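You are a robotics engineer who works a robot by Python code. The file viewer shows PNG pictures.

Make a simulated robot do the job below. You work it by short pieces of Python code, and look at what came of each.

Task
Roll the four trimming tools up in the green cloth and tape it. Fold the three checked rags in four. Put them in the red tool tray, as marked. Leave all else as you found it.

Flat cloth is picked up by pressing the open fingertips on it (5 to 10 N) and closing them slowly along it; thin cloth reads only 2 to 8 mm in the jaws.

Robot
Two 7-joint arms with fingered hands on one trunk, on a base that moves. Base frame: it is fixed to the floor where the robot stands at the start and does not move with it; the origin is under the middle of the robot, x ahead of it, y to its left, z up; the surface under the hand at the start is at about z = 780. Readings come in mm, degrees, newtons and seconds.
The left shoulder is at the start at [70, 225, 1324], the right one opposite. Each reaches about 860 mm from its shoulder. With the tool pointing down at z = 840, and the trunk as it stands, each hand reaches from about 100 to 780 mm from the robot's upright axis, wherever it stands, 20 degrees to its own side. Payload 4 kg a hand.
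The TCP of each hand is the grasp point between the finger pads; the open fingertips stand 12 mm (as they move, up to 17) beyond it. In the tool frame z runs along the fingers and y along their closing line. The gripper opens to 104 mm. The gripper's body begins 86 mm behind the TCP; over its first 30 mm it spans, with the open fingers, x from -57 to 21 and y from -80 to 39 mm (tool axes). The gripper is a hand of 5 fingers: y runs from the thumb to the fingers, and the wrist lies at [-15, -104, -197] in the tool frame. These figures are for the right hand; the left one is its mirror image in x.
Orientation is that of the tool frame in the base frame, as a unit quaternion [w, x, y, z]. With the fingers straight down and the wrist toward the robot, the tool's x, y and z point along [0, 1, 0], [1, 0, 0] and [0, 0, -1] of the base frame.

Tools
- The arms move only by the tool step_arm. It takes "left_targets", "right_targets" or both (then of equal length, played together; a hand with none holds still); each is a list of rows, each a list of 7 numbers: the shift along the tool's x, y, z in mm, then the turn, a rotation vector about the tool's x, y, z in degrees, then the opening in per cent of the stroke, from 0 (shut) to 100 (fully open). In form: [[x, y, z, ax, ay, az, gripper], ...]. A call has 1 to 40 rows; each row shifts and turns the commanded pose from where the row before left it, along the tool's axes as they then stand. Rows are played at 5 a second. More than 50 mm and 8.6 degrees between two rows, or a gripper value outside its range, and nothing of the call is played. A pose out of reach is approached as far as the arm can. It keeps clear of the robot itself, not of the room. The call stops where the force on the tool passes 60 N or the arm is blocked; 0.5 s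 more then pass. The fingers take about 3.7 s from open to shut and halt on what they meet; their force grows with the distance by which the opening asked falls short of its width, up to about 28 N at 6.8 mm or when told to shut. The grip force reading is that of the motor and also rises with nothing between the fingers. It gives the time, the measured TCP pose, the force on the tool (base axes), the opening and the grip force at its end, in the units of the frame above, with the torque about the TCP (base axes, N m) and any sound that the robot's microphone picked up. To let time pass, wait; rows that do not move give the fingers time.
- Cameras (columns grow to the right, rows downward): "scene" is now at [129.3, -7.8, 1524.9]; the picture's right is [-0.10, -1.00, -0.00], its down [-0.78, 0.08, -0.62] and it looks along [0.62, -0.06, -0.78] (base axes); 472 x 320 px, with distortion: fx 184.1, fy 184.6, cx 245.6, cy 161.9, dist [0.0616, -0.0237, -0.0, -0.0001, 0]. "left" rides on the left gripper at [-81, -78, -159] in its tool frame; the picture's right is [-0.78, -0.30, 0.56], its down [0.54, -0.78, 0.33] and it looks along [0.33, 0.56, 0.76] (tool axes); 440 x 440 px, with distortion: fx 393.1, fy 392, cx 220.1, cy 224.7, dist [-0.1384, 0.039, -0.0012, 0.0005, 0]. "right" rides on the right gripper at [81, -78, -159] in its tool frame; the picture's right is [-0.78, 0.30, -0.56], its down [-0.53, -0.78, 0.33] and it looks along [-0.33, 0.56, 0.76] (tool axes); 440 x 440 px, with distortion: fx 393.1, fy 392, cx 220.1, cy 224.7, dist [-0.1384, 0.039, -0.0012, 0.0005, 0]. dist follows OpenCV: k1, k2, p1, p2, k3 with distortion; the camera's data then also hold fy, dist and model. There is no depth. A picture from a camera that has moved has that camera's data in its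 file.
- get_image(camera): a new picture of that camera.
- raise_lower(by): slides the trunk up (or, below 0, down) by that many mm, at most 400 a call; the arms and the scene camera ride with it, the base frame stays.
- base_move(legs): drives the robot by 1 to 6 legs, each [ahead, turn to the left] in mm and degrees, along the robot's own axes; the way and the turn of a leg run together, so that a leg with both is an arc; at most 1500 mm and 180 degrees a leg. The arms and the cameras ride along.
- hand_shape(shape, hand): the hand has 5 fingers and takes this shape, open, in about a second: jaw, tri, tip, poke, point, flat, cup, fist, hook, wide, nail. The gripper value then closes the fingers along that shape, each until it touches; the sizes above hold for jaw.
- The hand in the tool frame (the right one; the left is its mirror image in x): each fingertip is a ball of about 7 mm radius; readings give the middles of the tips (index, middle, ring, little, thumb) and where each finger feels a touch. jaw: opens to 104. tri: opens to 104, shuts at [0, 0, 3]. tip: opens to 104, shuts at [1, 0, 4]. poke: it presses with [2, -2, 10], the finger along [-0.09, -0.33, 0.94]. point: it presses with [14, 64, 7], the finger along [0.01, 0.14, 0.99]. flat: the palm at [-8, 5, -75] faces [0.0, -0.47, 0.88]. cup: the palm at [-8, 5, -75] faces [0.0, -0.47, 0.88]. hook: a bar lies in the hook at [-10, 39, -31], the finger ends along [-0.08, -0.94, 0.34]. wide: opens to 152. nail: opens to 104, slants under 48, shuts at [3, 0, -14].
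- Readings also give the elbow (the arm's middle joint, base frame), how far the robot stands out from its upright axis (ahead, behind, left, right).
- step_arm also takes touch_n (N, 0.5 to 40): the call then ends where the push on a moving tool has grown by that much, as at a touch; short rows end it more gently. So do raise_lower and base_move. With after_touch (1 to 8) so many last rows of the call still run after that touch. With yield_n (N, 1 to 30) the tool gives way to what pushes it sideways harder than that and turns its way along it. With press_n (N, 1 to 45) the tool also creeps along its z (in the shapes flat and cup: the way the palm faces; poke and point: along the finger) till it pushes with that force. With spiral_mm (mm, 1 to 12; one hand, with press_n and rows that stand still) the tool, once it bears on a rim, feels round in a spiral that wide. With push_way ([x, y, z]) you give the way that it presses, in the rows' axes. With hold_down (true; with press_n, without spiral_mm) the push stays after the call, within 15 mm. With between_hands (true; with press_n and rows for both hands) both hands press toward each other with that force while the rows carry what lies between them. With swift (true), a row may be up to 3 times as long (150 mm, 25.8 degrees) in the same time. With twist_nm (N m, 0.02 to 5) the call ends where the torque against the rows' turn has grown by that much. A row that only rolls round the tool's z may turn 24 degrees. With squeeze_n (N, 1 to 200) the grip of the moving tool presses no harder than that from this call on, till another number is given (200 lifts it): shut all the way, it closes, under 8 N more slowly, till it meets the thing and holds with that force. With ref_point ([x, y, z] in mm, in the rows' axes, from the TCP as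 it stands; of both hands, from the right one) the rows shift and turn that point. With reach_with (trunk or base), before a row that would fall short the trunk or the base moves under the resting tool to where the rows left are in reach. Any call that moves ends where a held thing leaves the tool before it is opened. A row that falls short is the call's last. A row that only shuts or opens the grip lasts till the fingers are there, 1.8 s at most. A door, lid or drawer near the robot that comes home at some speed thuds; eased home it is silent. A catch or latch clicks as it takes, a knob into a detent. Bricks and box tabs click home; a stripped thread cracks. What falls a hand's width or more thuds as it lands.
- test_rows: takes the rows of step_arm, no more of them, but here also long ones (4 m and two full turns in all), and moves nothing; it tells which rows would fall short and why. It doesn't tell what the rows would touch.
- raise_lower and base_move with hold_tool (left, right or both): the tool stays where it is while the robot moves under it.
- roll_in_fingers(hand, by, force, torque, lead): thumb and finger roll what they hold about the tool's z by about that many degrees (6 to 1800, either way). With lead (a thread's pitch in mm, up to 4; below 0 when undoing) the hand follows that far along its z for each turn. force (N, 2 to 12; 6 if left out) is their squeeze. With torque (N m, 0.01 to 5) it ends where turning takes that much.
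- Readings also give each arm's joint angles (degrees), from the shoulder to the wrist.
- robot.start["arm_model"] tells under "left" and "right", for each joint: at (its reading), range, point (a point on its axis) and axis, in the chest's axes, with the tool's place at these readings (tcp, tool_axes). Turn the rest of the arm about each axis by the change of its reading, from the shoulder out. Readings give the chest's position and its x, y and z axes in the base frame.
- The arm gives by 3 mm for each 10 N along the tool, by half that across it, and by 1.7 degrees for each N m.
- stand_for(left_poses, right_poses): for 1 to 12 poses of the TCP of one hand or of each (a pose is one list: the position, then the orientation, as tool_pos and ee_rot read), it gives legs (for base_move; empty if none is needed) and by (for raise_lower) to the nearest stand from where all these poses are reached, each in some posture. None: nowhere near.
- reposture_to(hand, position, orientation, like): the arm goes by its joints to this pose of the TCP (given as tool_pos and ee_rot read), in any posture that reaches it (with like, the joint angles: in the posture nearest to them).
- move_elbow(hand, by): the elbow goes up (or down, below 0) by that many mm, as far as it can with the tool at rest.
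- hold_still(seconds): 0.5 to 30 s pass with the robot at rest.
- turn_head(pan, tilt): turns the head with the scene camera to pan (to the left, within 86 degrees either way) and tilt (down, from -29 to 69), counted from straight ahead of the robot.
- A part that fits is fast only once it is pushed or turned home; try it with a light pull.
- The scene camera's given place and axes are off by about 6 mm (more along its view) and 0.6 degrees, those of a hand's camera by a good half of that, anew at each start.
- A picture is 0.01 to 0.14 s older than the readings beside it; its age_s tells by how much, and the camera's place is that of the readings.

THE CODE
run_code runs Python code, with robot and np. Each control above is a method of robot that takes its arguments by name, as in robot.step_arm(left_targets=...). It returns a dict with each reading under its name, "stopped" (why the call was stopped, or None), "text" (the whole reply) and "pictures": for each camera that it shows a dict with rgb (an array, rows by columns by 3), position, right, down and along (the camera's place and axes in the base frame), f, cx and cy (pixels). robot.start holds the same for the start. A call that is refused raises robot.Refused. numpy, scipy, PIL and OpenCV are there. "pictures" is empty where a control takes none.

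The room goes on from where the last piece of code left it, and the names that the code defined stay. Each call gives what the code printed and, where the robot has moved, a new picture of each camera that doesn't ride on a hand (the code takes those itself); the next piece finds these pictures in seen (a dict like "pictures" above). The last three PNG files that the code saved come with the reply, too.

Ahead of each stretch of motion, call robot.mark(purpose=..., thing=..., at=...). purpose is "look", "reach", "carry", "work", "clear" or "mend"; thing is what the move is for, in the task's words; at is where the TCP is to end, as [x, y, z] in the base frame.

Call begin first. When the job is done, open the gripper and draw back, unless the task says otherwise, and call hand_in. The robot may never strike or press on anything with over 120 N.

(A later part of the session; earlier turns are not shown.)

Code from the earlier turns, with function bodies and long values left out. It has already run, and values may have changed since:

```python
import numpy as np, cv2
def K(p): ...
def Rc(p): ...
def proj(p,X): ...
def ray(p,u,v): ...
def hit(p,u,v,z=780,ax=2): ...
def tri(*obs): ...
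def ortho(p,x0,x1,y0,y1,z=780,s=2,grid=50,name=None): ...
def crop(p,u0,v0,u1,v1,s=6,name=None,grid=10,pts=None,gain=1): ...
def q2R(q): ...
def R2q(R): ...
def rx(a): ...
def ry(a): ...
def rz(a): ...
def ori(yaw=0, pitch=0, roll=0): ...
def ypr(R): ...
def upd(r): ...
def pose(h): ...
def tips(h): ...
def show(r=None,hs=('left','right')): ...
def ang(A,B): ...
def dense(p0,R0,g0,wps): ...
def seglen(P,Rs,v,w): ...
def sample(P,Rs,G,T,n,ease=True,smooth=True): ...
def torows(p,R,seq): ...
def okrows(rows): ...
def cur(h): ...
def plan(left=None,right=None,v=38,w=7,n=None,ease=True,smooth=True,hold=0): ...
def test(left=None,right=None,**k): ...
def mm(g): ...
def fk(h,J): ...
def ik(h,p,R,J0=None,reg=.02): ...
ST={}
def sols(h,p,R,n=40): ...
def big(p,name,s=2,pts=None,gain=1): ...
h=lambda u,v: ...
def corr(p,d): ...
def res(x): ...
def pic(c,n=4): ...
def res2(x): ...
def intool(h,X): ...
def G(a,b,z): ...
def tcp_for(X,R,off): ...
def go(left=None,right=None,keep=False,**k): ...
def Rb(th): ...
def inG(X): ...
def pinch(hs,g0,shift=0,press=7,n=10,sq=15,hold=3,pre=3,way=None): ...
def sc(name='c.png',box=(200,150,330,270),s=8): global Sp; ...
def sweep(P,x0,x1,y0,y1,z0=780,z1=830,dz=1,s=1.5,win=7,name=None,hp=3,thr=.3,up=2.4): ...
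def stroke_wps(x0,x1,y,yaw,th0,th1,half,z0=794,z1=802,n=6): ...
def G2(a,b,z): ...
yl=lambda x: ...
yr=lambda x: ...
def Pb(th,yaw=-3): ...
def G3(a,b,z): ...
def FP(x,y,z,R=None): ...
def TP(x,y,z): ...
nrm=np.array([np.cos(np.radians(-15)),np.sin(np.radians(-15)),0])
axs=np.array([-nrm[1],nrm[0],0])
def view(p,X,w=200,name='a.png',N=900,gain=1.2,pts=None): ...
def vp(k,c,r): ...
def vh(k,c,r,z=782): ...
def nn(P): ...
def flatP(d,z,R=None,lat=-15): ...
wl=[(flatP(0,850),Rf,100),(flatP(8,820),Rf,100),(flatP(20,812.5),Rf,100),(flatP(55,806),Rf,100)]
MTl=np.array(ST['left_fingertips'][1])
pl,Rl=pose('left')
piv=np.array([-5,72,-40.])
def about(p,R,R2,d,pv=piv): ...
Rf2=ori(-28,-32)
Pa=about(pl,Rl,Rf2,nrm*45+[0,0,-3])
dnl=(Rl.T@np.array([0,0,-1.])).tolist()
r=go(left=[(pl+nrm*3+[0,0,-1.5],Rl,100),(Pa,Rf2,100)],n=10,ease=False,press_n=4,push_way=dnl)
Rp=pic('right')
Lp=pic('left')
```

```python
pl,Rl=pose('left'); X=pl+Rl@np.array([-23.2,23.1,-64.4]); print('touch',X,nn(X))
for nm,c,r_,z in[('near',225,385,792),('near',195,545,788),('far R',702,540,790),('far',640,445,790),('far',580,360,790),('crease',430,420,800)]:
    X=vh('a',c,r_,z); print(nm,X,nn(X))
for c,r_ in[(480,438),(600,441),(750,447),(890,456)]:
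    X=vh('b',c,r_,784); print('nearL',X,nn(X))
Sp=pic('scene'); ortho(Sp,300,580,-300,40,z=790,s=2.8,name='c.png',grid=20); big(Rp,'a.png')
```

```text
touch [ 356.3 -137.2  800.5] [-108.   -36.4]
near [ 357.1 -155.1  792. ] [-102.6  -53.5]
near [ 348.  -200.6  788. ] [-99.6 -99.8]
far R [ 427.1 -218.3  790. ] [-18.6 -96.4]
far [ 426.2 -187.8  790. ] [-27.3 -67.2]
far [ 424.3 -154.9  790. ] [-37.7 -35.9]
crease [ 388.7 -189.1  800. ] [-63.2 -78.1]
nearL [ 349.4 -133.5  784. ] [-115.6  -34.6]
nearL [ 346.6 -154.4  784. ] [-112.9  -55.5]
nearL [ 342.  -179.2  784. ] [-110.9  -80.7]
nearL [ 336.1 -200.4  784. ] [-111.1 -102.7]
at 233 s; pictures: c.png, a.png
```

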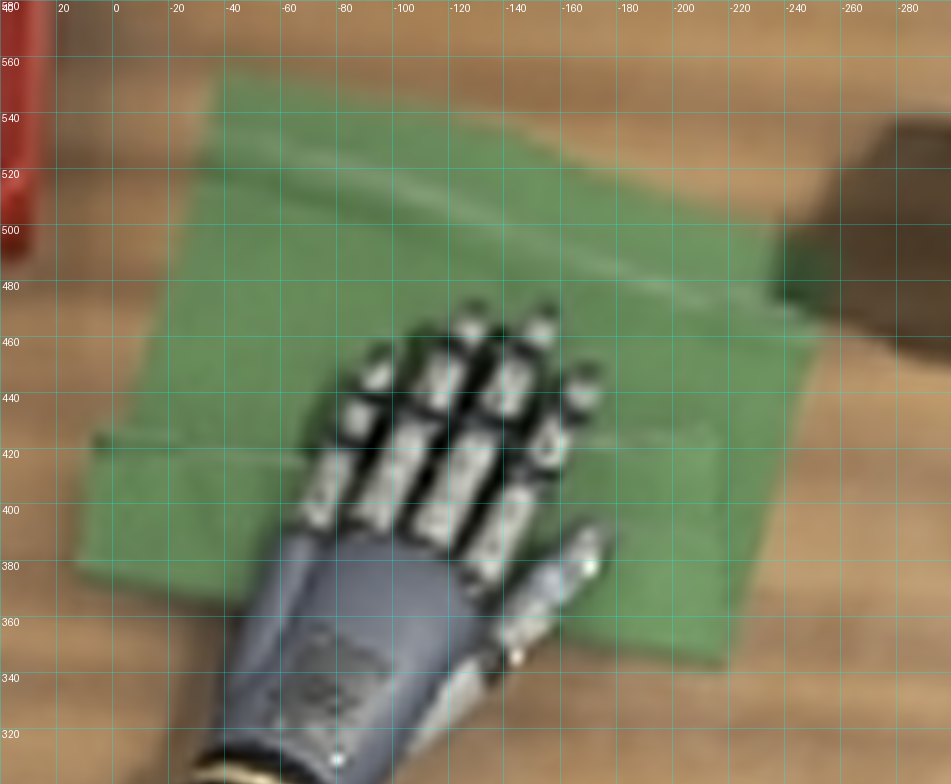

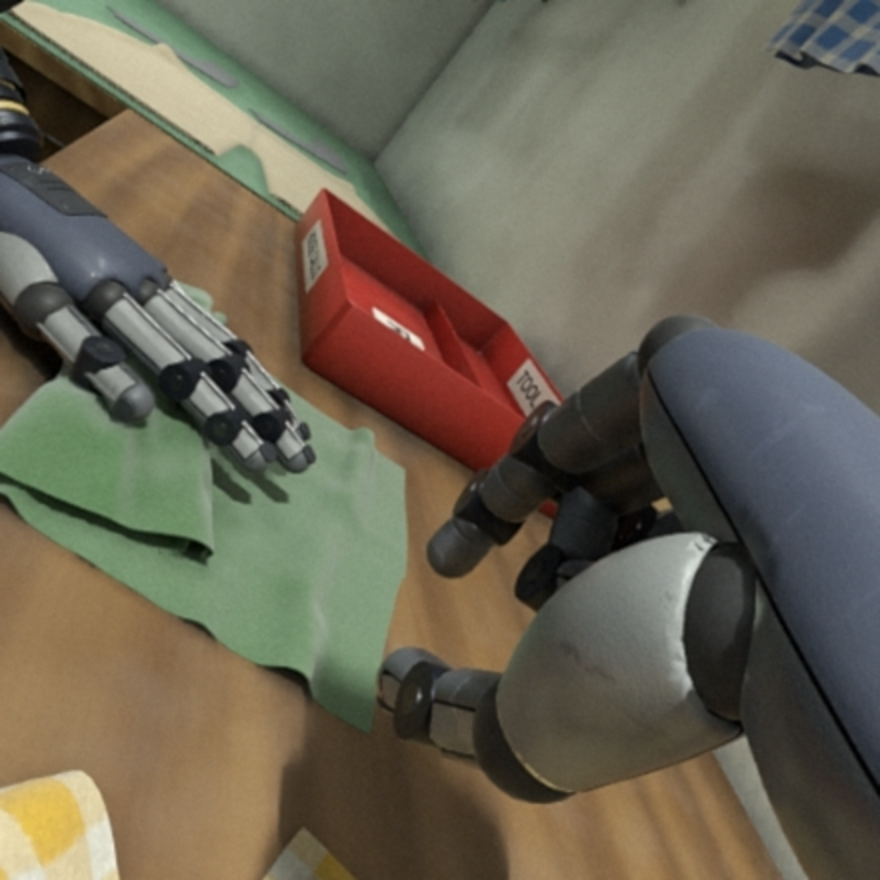

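```python
def NL(n_,l_,z): 
    X=np.array([470,-130,0.])+nrm*n_+axs*l_; X[2]=z; return X
MTl=np.array(ST['left_fingertips'][1])
for yw,pt in[(-85,-10),(-90,-5),(-95,-10),(-80,0)]:
    Rn=ori(yw,pt); P=NL(12,22,790)-Rn@MTl
    J,e=ik('left',P,Rn); print(yw,pt,P.round(),J.round(),round(e,1)); 
    print('   ',[(nn(P+Rn@np.array(t)).tolist(),round((P+Rn@np.array(t))[2])) for t in ST['left_fingertips']])
Rn=ori(-90,-5); Ppin=NL(12,22,790)-Rn@MTl
wl=[(pl+[0,5,35],ori(-32,-28),100),(Ppin+[-25,25,55],ori(-62,-15),100),(Ppin+[0,0,22],Rn,100)]
Rr=ori(93,1.5)
wr=[((445,-270,870),ori(83,-28),35),((440,-215,860),ori(88,-12),55),(NL(-21,-40,828),Rr,72)]
test(left=wl,right=wr)
```

```text
-85 -10 [468. -12. 753.] [  52.   19. -103.   61.  -48.   24.   94.] 0.0
    [([-12.5, 23.9], 793), ([12.0, 22.0], 790), ([29.2, 37.3], 793), ([41.3, 69.2], 798), ([-50.7, 54.4], 809)]
-90 -5 [477.  -8. 762.] [  58.   16. -109.   59.  -49.   27.   97.] 0.0
    [([-12.2, 25.8], 794), ([12.0, 22.0], 790), ([30.6, 35.4], 794), ([45.5, 65.6], 801), ([-47.1, 58.0], 813)]
-95 -10 [486. -10. 753.] [  52.   13. -100.   47.  -44.   39.   81.] 0.0
    [([-11.8, 28.2], 793), ([12.0, 22.0], 790), ([31.6, 34.1], 793), ([49.1, 63.4], 798), ([-44.1, 64.8], 809)]
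-80 0 [459.  -9. 771.] [  70.   12. -132.   72.  -50.    7.  124.] 0.0
    [([-12.3, 21.1], 795), ([12.0, 22.0], 790), ([28.1, 38.1], 795), ([37.9, 69.8], 804), ([-51.5, 45.1], 818)]
13 rows: every row is in reach
left fingertips at the last pose, as now bent (base frame): [[465.0, -101.0, 813.0], [488.0, -112.0, 810.0], [509.0, -102.0, 813.0], [531.0, -78.0, 820.0], [438.0, -61.0, 833.0]]
right fingertips at the last pose, as now bent (base frame): [[439.0, -146.0, 824.0], [449.0, -165.0, 875.0], [465.0, -167.0, 883.0], [477.0, -167.0, 890.0], [440.0, -182.0, 826.0]]
at 233 s; pictures: scene
```

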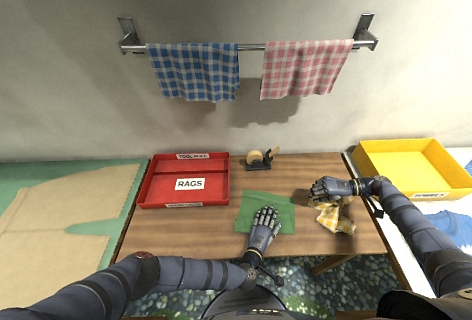

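```python
Rn=ori(-88,-2); Ppin=NL(14,24,790)-Rn@MTl
wl=[(pl+[0,3,30],ori(-30,-29),100),(Ppin+[-28,15,50],ori(-60,-14),100),(Ppin+[0,0,20],Rn,100)]
wr=[((447,-285,868),ori(82,-31),30),((442,-225,860),ori(88,-14),55),(NL(-21,-42,830),Rr,72)]
robot.mark(purpose='mend',thing='green cloth',at=NL(-21,-40,795).tolist())
r=go(left=wl,right=wr,hold=1)
print([ (nn(t).tolist(),round(t[2])) for t in tips('right')]); print([ (nn(t).tolist(),round(t[2])) for t in tips('left')])
Rp=pic('right'); Lp=pic('left')
view(Rp,(400,-130,790),w=260,name='a.png'); view(Lp,(410,-110,790),w=260,name='b.png'); ortho(Rp,300,560,-300,40,z=785,s=2.8,name='c.png',grid=20)
```

```text
t 236.3 stopped None
  left [476.1  -5.2 785.5] ypr [-87.8  -1.1   0.1] F [1.2, 1.1, 0.4] gap 0.0 grip 0.0 J [73, 12, -133, 68, -19, 16, 90] elb [378.0, 276.0, 1215.0]
  right [ 439.1 -164.6  830.5] ypr [93.  1.  0.] F [-0.8, 0.0, 0.9] gap 75.4 grip 0.1 J [23, 36, -42, 88, 76, -69, -70] elb [190.0, -411.0, 1079.0]
[([-34.6, 0.1], 826), ([-10.8, -41.7], 878), ([6.0, -39.6], 885), ([16.8, -36.0], 891), ([-6.5, -83.7], 828)]
[([-9.5, 27.1], 812), ([14.7, 24.5], 807), ([32.8, 38.4], 811), ([48.1, 68.5], 822), ([-48.8, 58.0], 834)]
at 236 s; pictures: scene, a.png, b.png, c.png
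```

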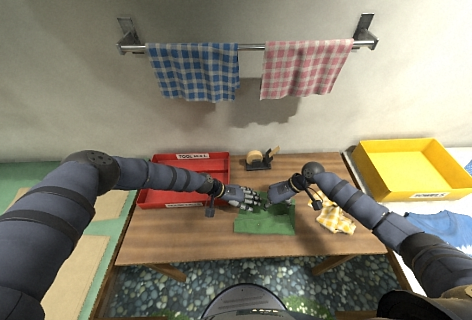

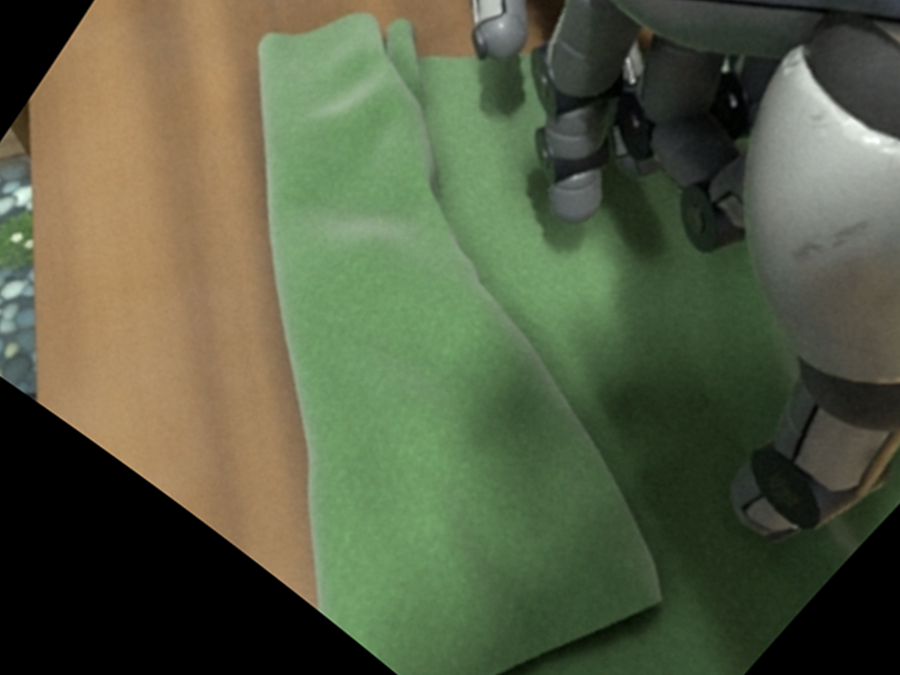

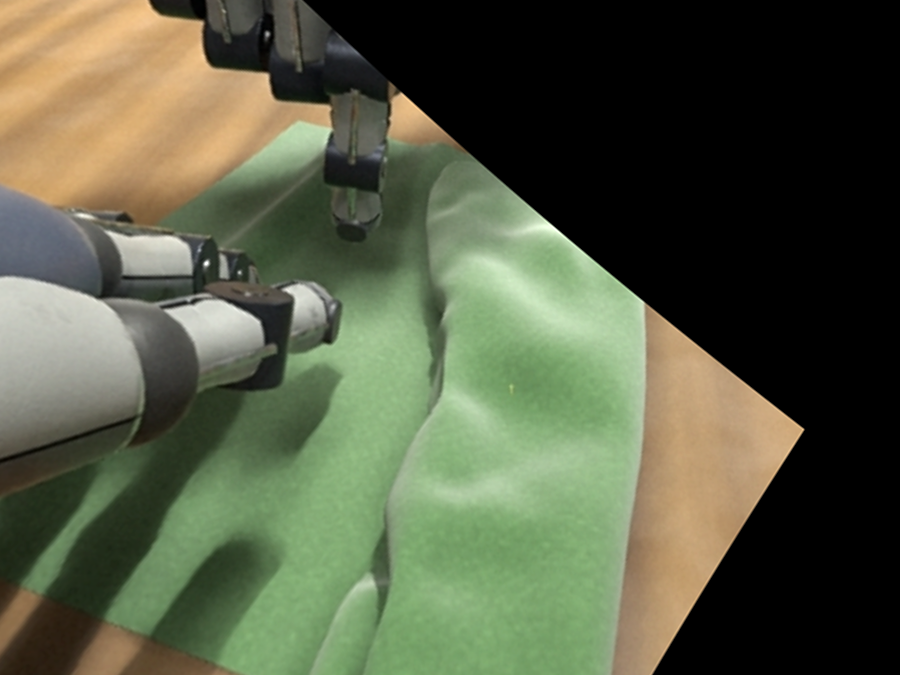

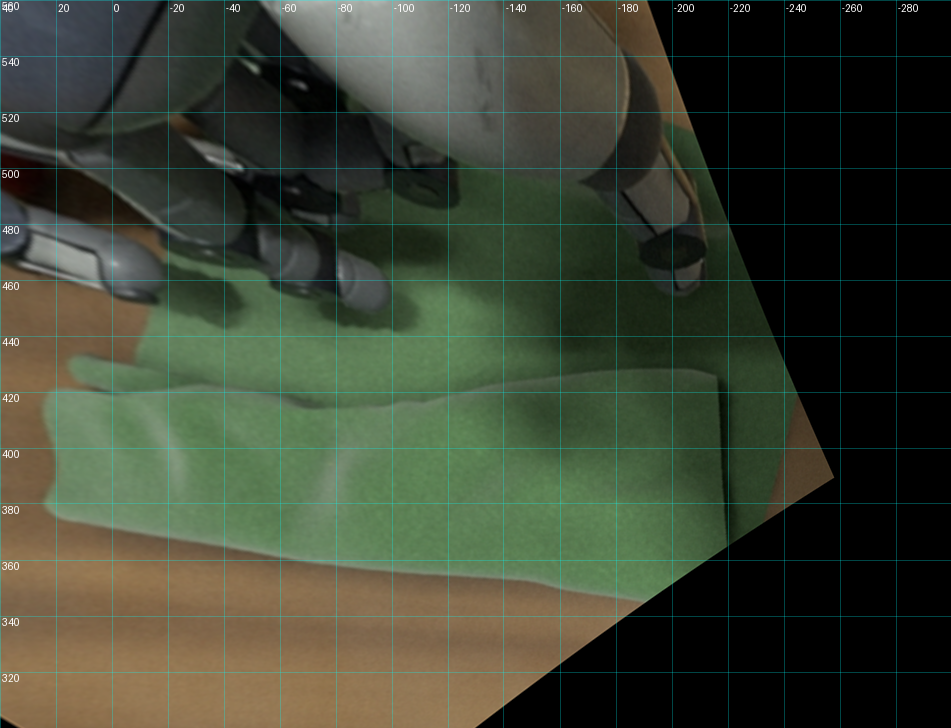

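```python
robot.mark(purpose='reach',thing='green cloth',at=NL(-24,-42,794.5).tolist())
Rr=ori(95,1.5)
r=go(left=[(Ppin+[0,0,-0.5],Rn,100)],right=[(NL(-26,-42,795),Rr,72)],n=4,hold=1)
pl,Rl=pose('left'); dnl=(Rl.T@np.array([0,0,-1.])).tolist()
r=upd(robot.step_arm(left_targets=[[0,0,0,0,0,0,100]]*4,press_n=9,push_way=dnl,hold_down=True)); show(r)
print([ (nn(t).tolist(),round(t[2],1)) for t in tips('right')]); print([ (nn(t).tolist(),round(t[2],1)) for t in tips('left')])
Rp=pic('right'); Lp=pic('left')
view(Rp,(410,-140,790),w=220,name='a.png'); view(Lp,(430,-130,790),w=200,name='b.png')
```

```text
t 237.5 stopped None
  left [475.3  -5.6 766.5] ypr [-87.8  -2.2  -0.2] F [-0.4, -0.3, 0.0] gap 0.0 grip 0.0 J [68, 11, -130, 63, -20, 18, 87] elb [369.0, 275.0, 1193.0]
  right [ 434.2 -164.3  794.6] ypr [95.   1.6 -0.4] F [-0.2, -1.4, 0.6] gap 75.4 grip 0.0 J [22, 34, -43, 82, 75, -66, -76] elb [188.0, -399.0, 1070.0]
t 238.8 stopped None
  left [475.   -6.9 758.9] ypr [-87.8  -2.9  -0.1] F [0.0, 0.2, 3.3] gap 0.0 grip 0.0 J [66, 11, -129, 61, -20, 19, 85] elb [364.0, 275.0, 1182.0]
  right [ 433.8 -164.6  794.7] ypr [94.9  1.6 -0.4] F [-0.3, -1.6, 0.7] gap 75.4 grip 0.0 J [22, 34, -43, 82, 75, -66, -76] elb [188.0, -399.0, 1070.0]
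   * left_mean force: [-0.59, 0.38, 2.48]
   * right_mean force: [-0.25, -1.46, 0.66]
[([-41.1, -1.8], np.float64(789.9)), ([-16.4, -42.4], np.float64(841.9)), ([0.2, -39.7], np.float64(849.8)), ([10.6, -35.8], np.float64(855.3)), ([-10.2, -84.6], np.float64(792.8))]
[([-10.3, 26.0], np.float64(787.9)), ([15.4, 20.6], np.float64(787.3)), ([32.0, 37.3], np.float64(787.6)), ([46.0, 67.3], np.float64(794.6)), ([-49.7, 57.6], np.float64(809.2))]
at 239 s; pictures: scene, a.png, b.png
```

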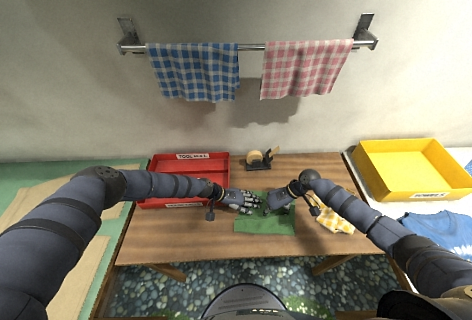

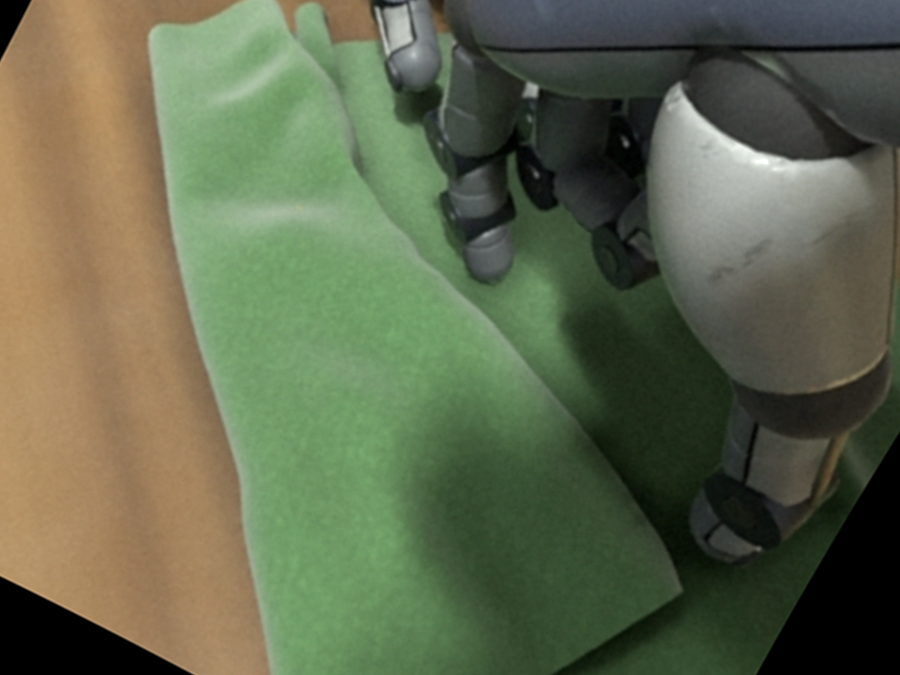

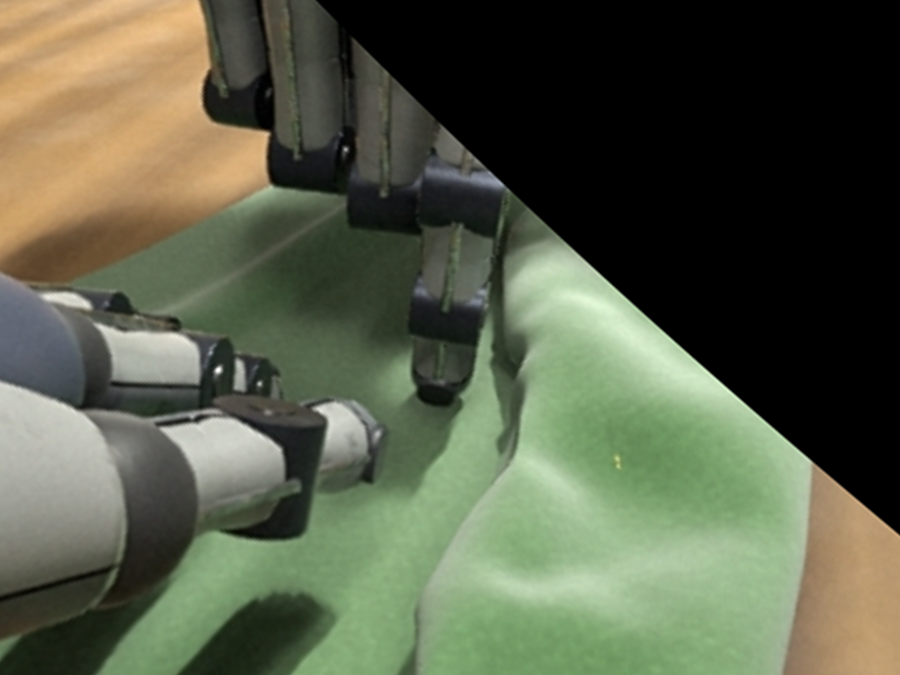

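```python
robot.mark(purpose='work',thing='green cloth',at=NL(-66,-42,793).tolist())
r=go(right=[(NL(-28,-42,793.0),ori(94,0.7),72),(NL(-66,-41,793.0),ori(76,0.7),72)],n=11,ease=False,hold=2)
show(r,('left',))
print([ (nn(t).tolist(),round(t[2],1)) for t in tips('right')])
Rp=pic('right'); Lp=pic('left')
view(Rp,(380,-130,790),w=240,name='a.png'); view(Lp,(400,-110,790),w=220,name='b.png'); ortho(Rp,300,500,-280,40,z=785,s=3,name='c.png',grid=20)
```

```text
t 241.9 stopped None
  right [ 394.9 -152.7  793.3] ypr [76.2  1.   0.2] F [0.0, -0.2, 0.7] gap 75.6 grip 0.1 J [11, 38, -41, 95, 65, -54, -53] elb [134.0, -420.0, 1066.0]
   * left_mean force: [1.0, 0.73, 10.21]
   * right_mean force: [0.0, -0.25, 0.73]
t 241.9 stopped None
  left [475.3  -9.1 760. ] ypr [-87.9  -4.    0.2] F [0.7, -0.5, 9.5] gap 0.0 grip 0.1 J [66, 12, -127, 61, -20, 19, 84] elb [362.0, 278.0, 1179.0]
   * left_mean force: [1.0, 0.73, 10.21]
   * right_mean force: [0.0, -0.25, 0.73]
[([-67.4, 4.1], np.float64(788.7)), ([-56.9, -44.6], np.float64(840.3)), ([-40.2, -47.5], np.float64(848.0)), ([-29.2, -47.1], np.float64(855.8)), ([-65.3, -86.0], np.float64(791.0))]
at 242 s; pictures: scene, a.png, b.png, c.png
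```

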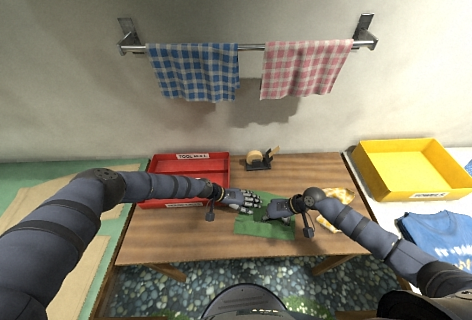

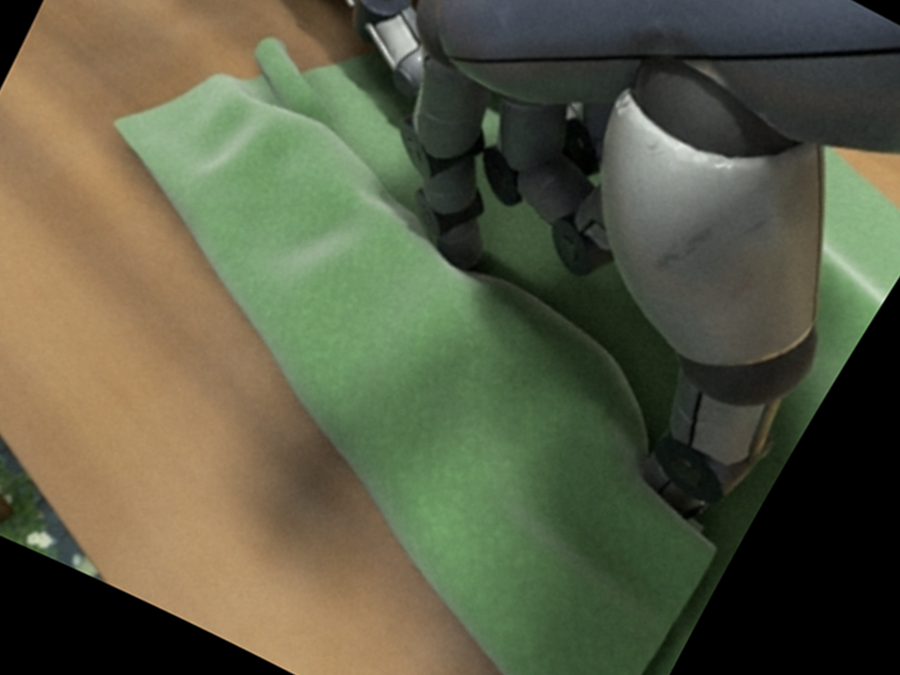

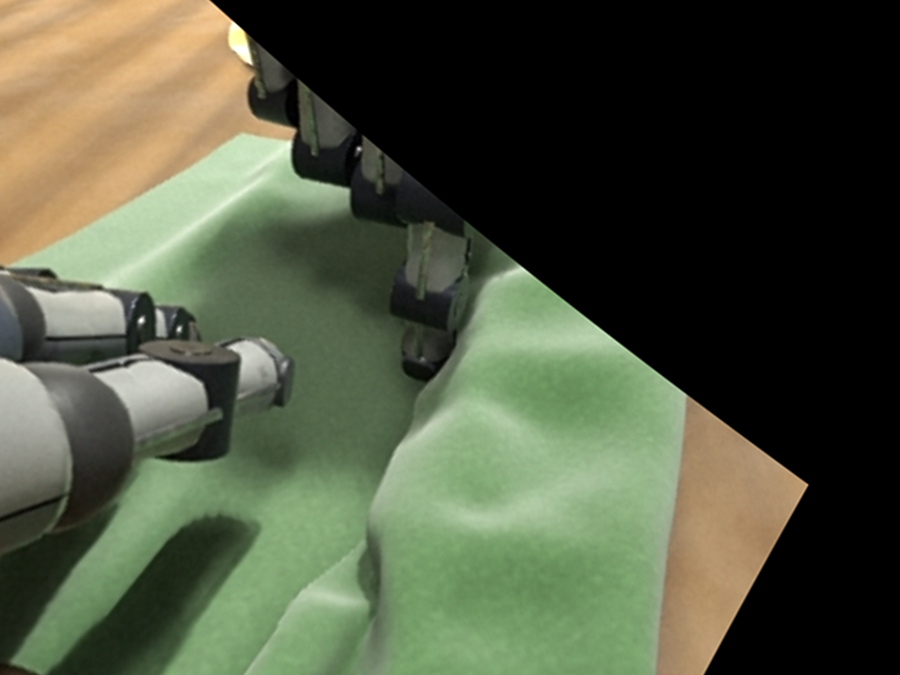

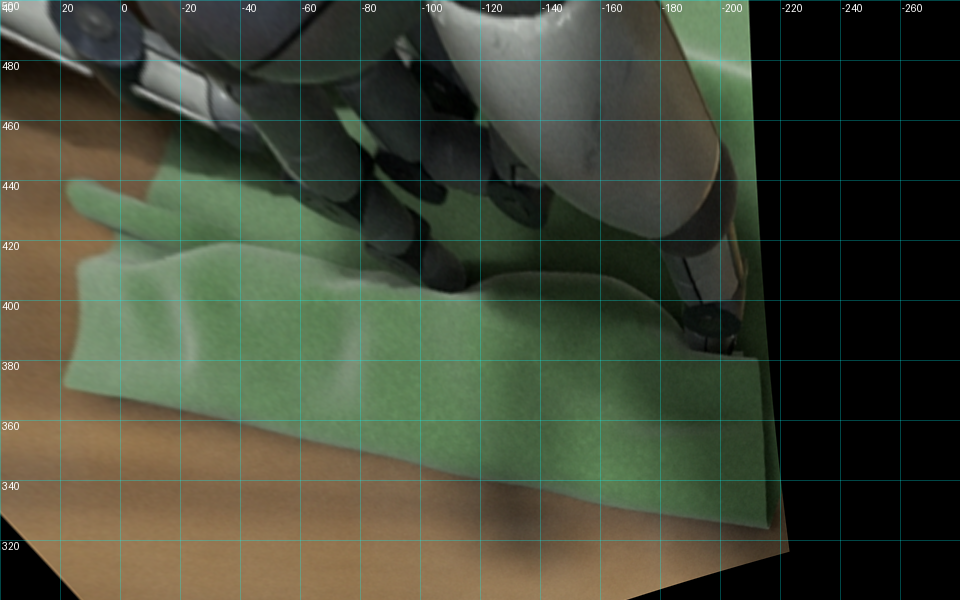

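```python
robot.mark(purpose='work',thing='green cloth',at=NL(-74,-84,793).tolist())
r=go(right=[(NL(-66,-62,793.0),ori(76,0.7),72),(NL(-76,-84,793.0),ori(75,0.7),72)],n=8,ease=False,hold=1,keep=True)
show(r,('left',))
print([ (nn(t).tolist(),round(t[2],1)) for t in tips('right')])
Rp=pic('right'); Lp=pic('left')
view(Rp,(370,-130,790),w=240,name='a.png'); view(Lp,(400,-110,790),w=220,name='b.png'); ortho(Rp,300,500,-280,40,z=785,s=3,name='c.png',grid=20)
```

```text
t 243.9 stopped None
  right [ 374.4 -191.4  793.7] ypr [75.2  0.7  0. ] F [0.5, -1.0, -1.1] gap 75.6 grip 0.1 J [6, 45, -38, 98, 69, -51, -56] elb [110.0, -448.0, 1084.0]
t 243.9 stopped None
  left [475.5  -9.2 760.4] ypr [-87.9  -3.9   0. ] F [1.2, -0.6, 9.8] gap 0.0 grip 0.0 J [66, 12, -127, 61, -20, 19, 84] elb [362.0, 278.0, 1179.0]
[([-76.4, -38.6], np.float64(789.3)), ([-66.9, -87.6], np.float64(840.7)), ([-50.3, -90.9], np.float64(848.5)), ([-39.3, -90.8], np.float64(856.3)), ([-75.9, -128.7], np.float64(791.2))]
at 244 s; pictures: scene, a.png, b.png, c.png
```

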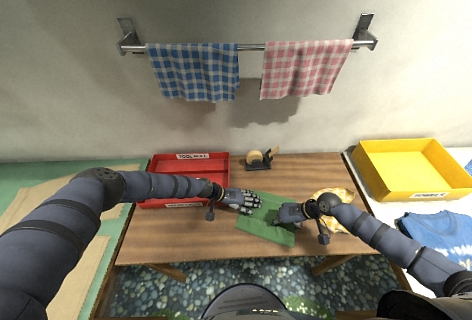

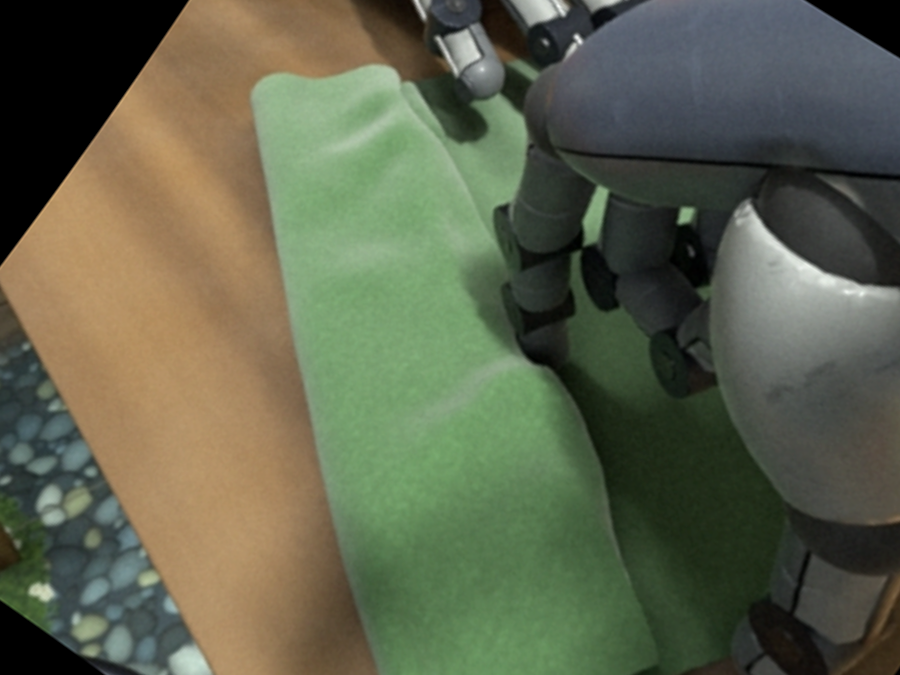

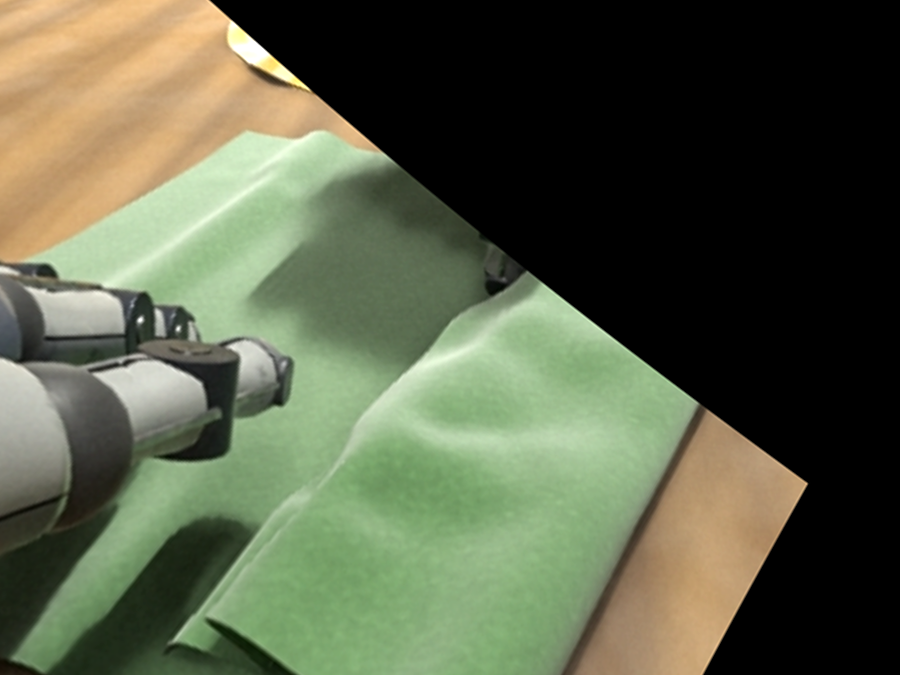

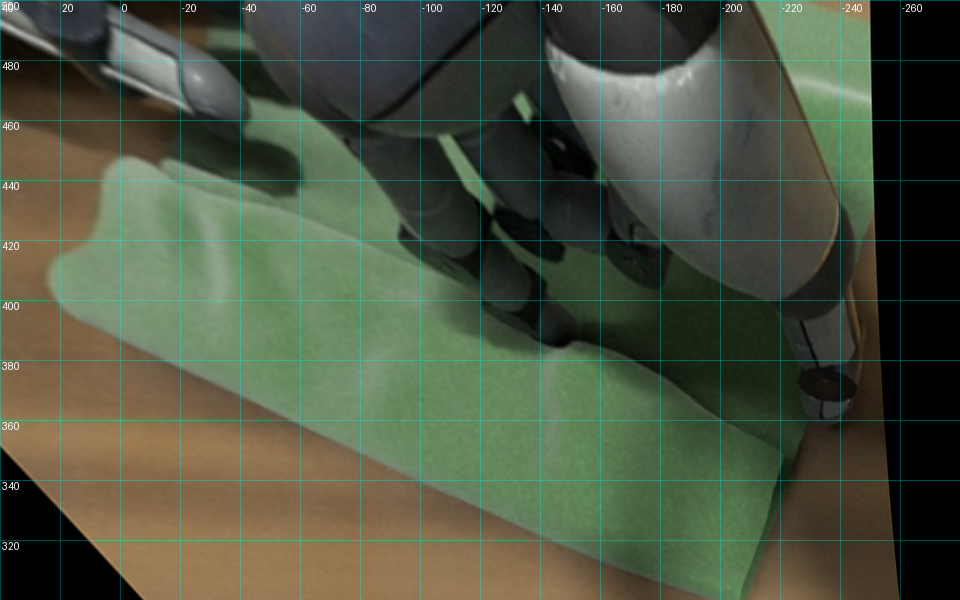

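```python
print(ST['left_fingertips'])
TTl=np.array([-43.,54,-46.3])
ra=np.radians(-22); n2=np.array([np.cos(ra),np.sin(ra),0]); a2=np.array([-n2[1],n2[0],0])
C0=np.array([376,-104,0.])
def thP(d,z,R,lat=0):
    X=C0+n2*d+a2*lat; X[2]=z; return X-R@TTl
Rf=ori(-15,-27)
pl,Rl=pose('left'); p,R=pose('right')
wl=[(pl+[0,0,32],ori(-84,-4),100),((pl+thP(24,845,Rf))/2+[-10,10,25],ori(-48,-17),100),(thP(24,838,Rf,-3),Rf,100),(thP(26,815,Rf,-3),Rf,100)]
wr=[(p+n2*4+[0,0,30],ori(75,-2),72),((400,-250,860),ori(72,-18),45),((425,-310,875),ori(70,-33),20),((428,-318,875),ori(70,-35),20)]
test(left=wl,right=wr)
print(thP(26,815,Rf), thP(146,806,Rf))
test(left=wl+[(thP(146,806,Rf,-3),Rf,100)])
```

```text
[[-11.9, 96.3, -24.2], [10.4, 105.7, -19.2], [31.9, 98.0, -23.9], [54.6, 73.4, -33.1], [-40.2, 55.6, -47.5]]
14 rows: every row is in reach
left fingertips at the last pose, as now bent (base frame): [[452.0, -97.0, 806.0], [469.0, -78.0, 807.0], [464.0, -55.0, 808.0], [446.0, -27.0, 806.0], [400.0, -112.0, 808.0]]
right fingertips at the last pose, as now bent (base frame): [[442.0, -281.0, 897.0], [427.0, -349.0, 911.0], [440.0, -361.0, 916.0], [449.0, -370.0, 921.0], [417.0, -351.0, 847.0]]
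[385.1 -65.2 749.2] [ 496.3 -110.1  740.2]
17 rows: every row is in reach
left fingertips at the last pose, as now bent (base frame): [[563.0, -142.0, 796.0], [580.0, -122.0, 796.0], [576.0, -100.0, 797.0], [557.0, -72.0, 795.0], [511.0, -157.0, 798.0]]
at 244 s; pictures: scene
```

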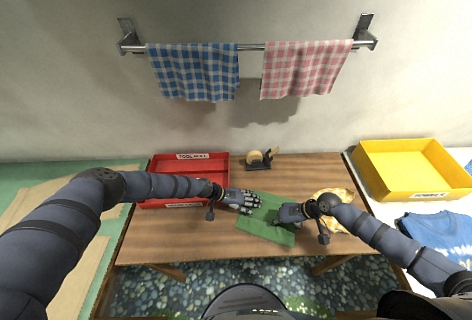

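```python
robot.mark(purpose='reach',thing='green cloth',at=thP(26,815,Rf,-3).tolist())
wl=[(pl+[0,0,38],ori(-84,-4),100),((pl+thP(24,845,Rf))/2+[-10,10,30],ori(-48,-17),100),(thP(22,835,Rf,-3),Rf,100)]
r=go(left=wl,right=wr[:2]+[((428,-318,875),ori(70,-35),20)],hold=1)
print(tips('left'),ST['left_fingertips'])
Rp=pic('right'); Lp=pic('left')
view(Rp,(380,-140,790),w=220,name='a.png'); view(Lp,(380,-110,795),w=240,name='b.png'); Sp=pic('scene'); ortho(Sp,280,580,-300,40,z=790,s=2.8,name='c.png',grid=20)
```

```text
t 247.4 stopped None
  left [379.3 -63.  762.1] ypr [-16.1 -26.5   2.1] F [-0.3, 1.8, -0.9] gap 0.0 grip 0.1 J [30, 11, -108, 82, -40, -73, 108] elb [231.0, 268.0, 1040.0]
  right [ 429.  -317.7  874.1] ypr [ 70.3 -34.6  -0.1] F [-1.9, -2.7, -0.6] gap 21.7 grip 0.1 J [0, 46, -10, 71, 125, -72, -105] elb [92.0, -459.0, 1092.9]
[[ 448.4  -96.3  826.3]
 [ 465.3  -76.5  828.1]
 [ 461.4  -54.5  828.2]
 [ 442.7  -26.3  828.6]
 [ 395.8 -111.4  828. ]] [[-11.9, 96.3, -24.2], [11.7, 106.7, -20.2], [31.9, 98.0, -23.9], [54.2, 75.0, -34.9], [-40.2, 55.6, -47.5]]
at 247 s; pictures: scene, a.png, b.png, c.png
```

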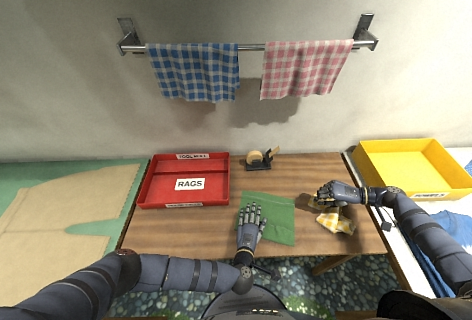

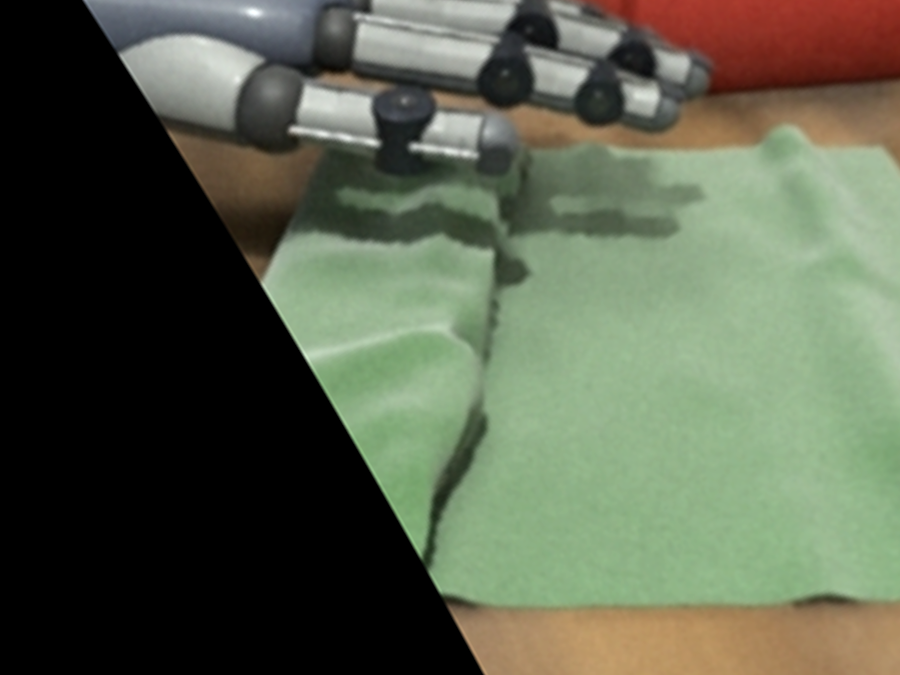

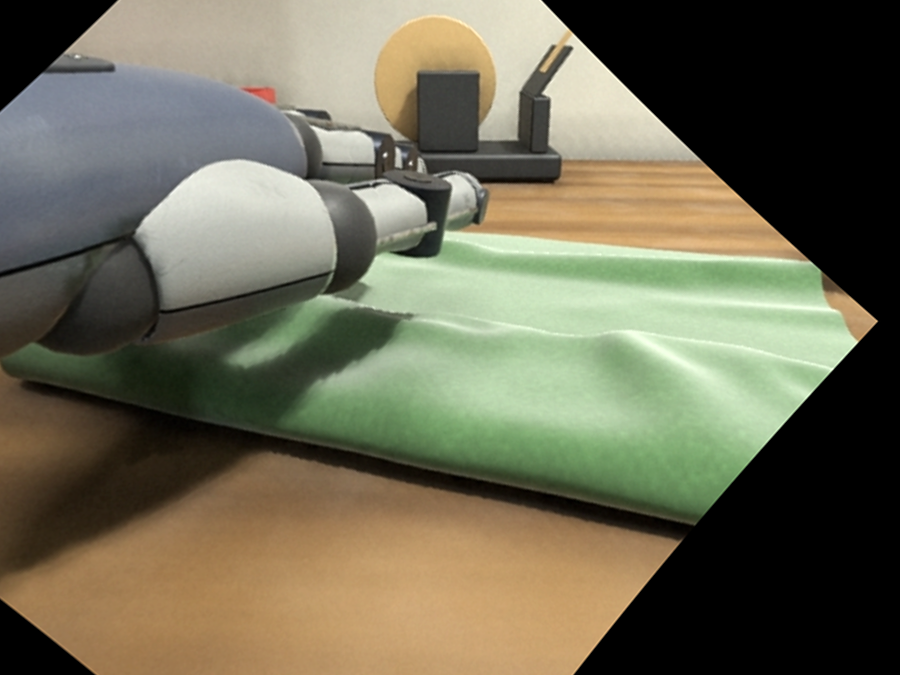

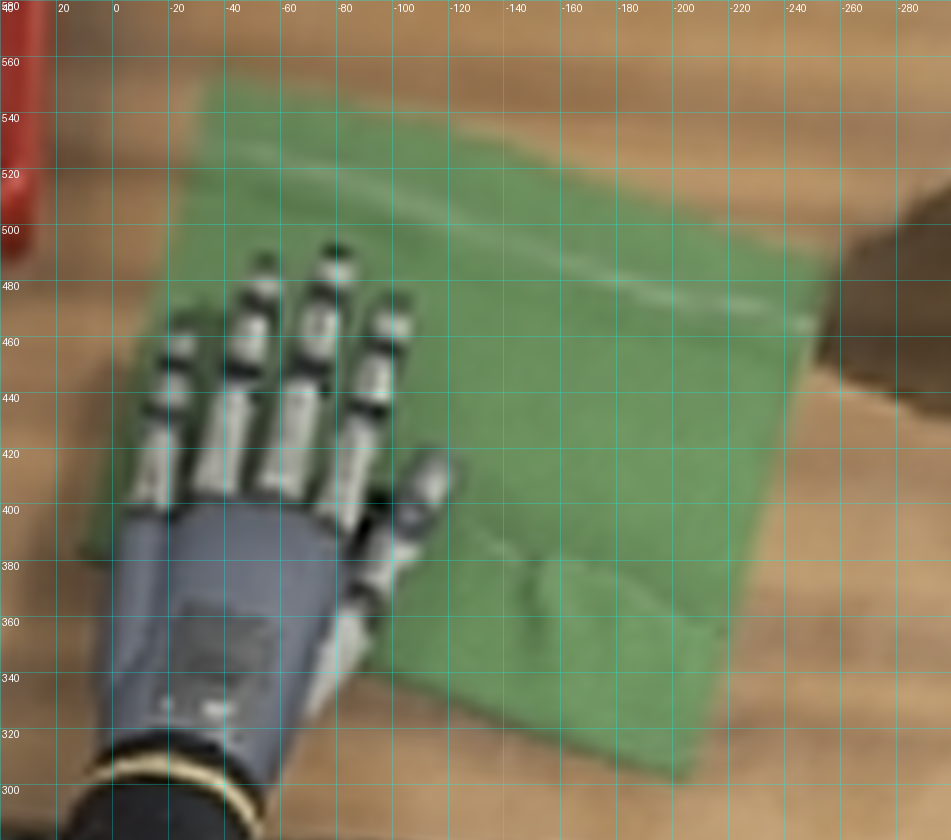

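```python
TTl=np.array(ST['left_fingertips'][4]); Rf=ori(-13,-27)
ra=np.radians(-20); n2=np.array([np.cos(ra),np.sin(ra),0]); a2=np.array([-n2[1],n2[0],0])
r=go(left=[(thP(20,808,Rf,-4),Rf,100)],n=3,hold=1)
pl,Rl=pose('left'); dnl=(Rl.T@np.array([0,0,-1.])).tolist()
robot.mark(purpose='work',thing='green cloth',at=(pl+n2*60).tolist())
r=go(left=[(pl+n2*1,Rl,100),(pl+n2*60,Rl,100)],n=14,ease=True,press_n=6,push_way=dnl)
print(tips('left'))
Rp=pic('right'); Lp=pic('left')
view(Rp,(400,-150,790),w=200,name='a.png'); view(Lp,(400,-130,795),w=220,name='b.png'); Sp=pic('scene'); ortho(Sp,280,580,-300,40,z=790,s=2.8,name='c.png',grid=20)
```

```text
t 248.6 stopped None
  left [375.5 -69.  740.5] ypr [-12.9 -26.7   0.1] F [0.5, 1.0, 1.3] gap 0.0 grip 0.1 J [28, 8, -109, 76, -41, -73, 113] elb [221.0, 250.0, 1032.0]
t 251.8 stopped None
  left [432.  -90.  734.4] ypr [-12.7 -26.5  -0.5] F [-0.5, 3.3, 6.0] gap 0.0 grip 0.1 J [31, 3, -105, 65, -39, -64, 114] elb [235.0, 222.0, 1039.0]
   * left_touch: [-, -, -, -, [-25.2, 3.2, -65.0]]
[[ 502.9 -118.   799.2]
 [ 519.   -97.5  800.1]
 [ 514.3  -75.7  799.3]
 [ 493.7  -46.3  799.9]
 [ 451.9 -134.   802.4]]
at 252 s; pictures: scene, a.png, b.png, c.png
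```

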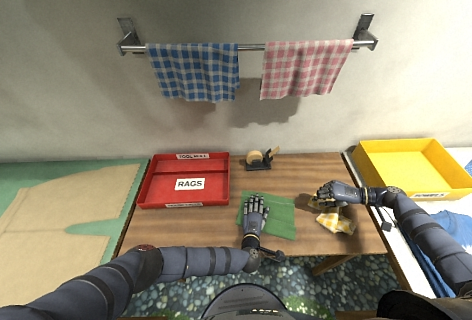

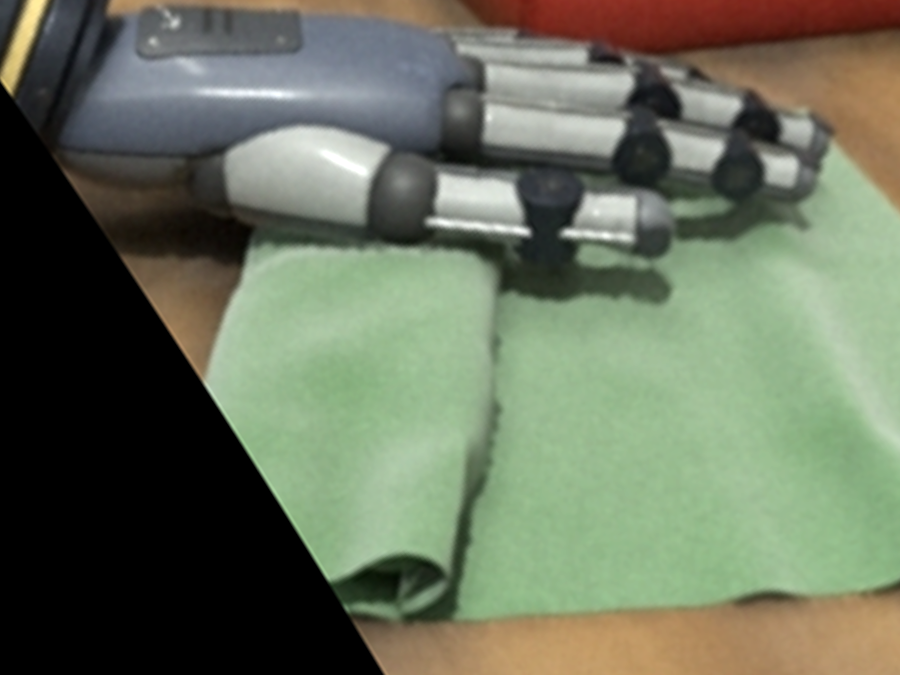

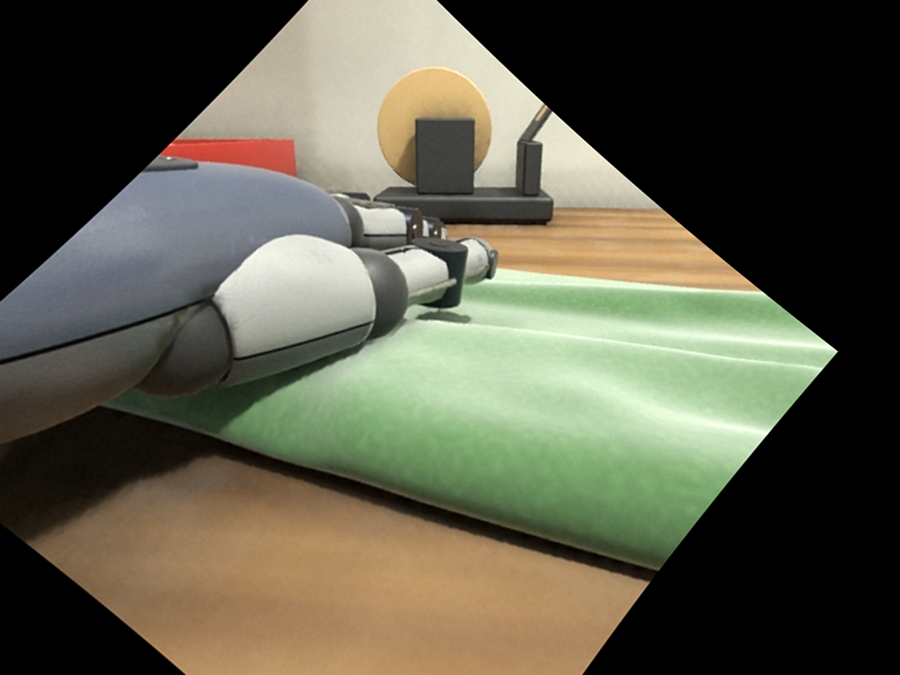

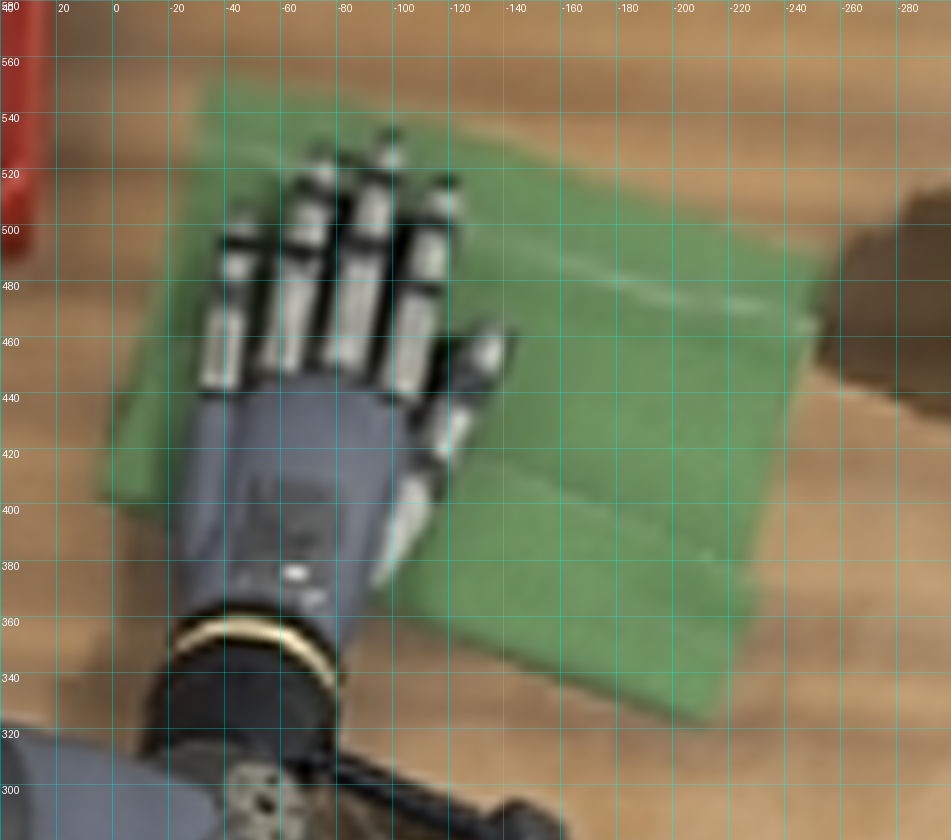

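```python
pl,Rl=pose('left')
robot.mark(purpose='work',thing='green cloth',at=(pl+n2*70).tolist())
r=go(left=[(pl+n2*70,Rl,100)],n=14,ease=True,press_n=6,push_way=dnl)
print(tips('left'))
Rp=pic('right'); Lp=pic('left')
view(Rp,(430,-160,790),w=200,name='a.png'); view(Lp,(440,-150,795),w=200,name='b.png'); Sp=pic('scene'); ortho(Sp,320,620,-300,40,z=790,s=2.8,name='c.png',grid=20)
```

```text
t 255.2 stopped None
  left [ 497.1 -114.   731.5] ypr [-12.8 -26.5  -0.3] F [-0.7, 2.6, 5.5] gap 0.0 grip 0.1 J [34, -5, -101, 49, -38, -53, 116] elb [248.0, 176.0, 1051.0]
   * left_touch: [-, -, -, -, [-14.3, -23.8, -81.5]]
[[ 568.  -142.1  796.2]
 [ 584.1 -121.6  797.2]
 [ 579.4  -99.8  796.5]
 [ 558.8  -70.4  797.1]
 [ 517.6 -159.7  799.4]]
at 256 s; pictures: scene, a.png, b.png, c.png
```

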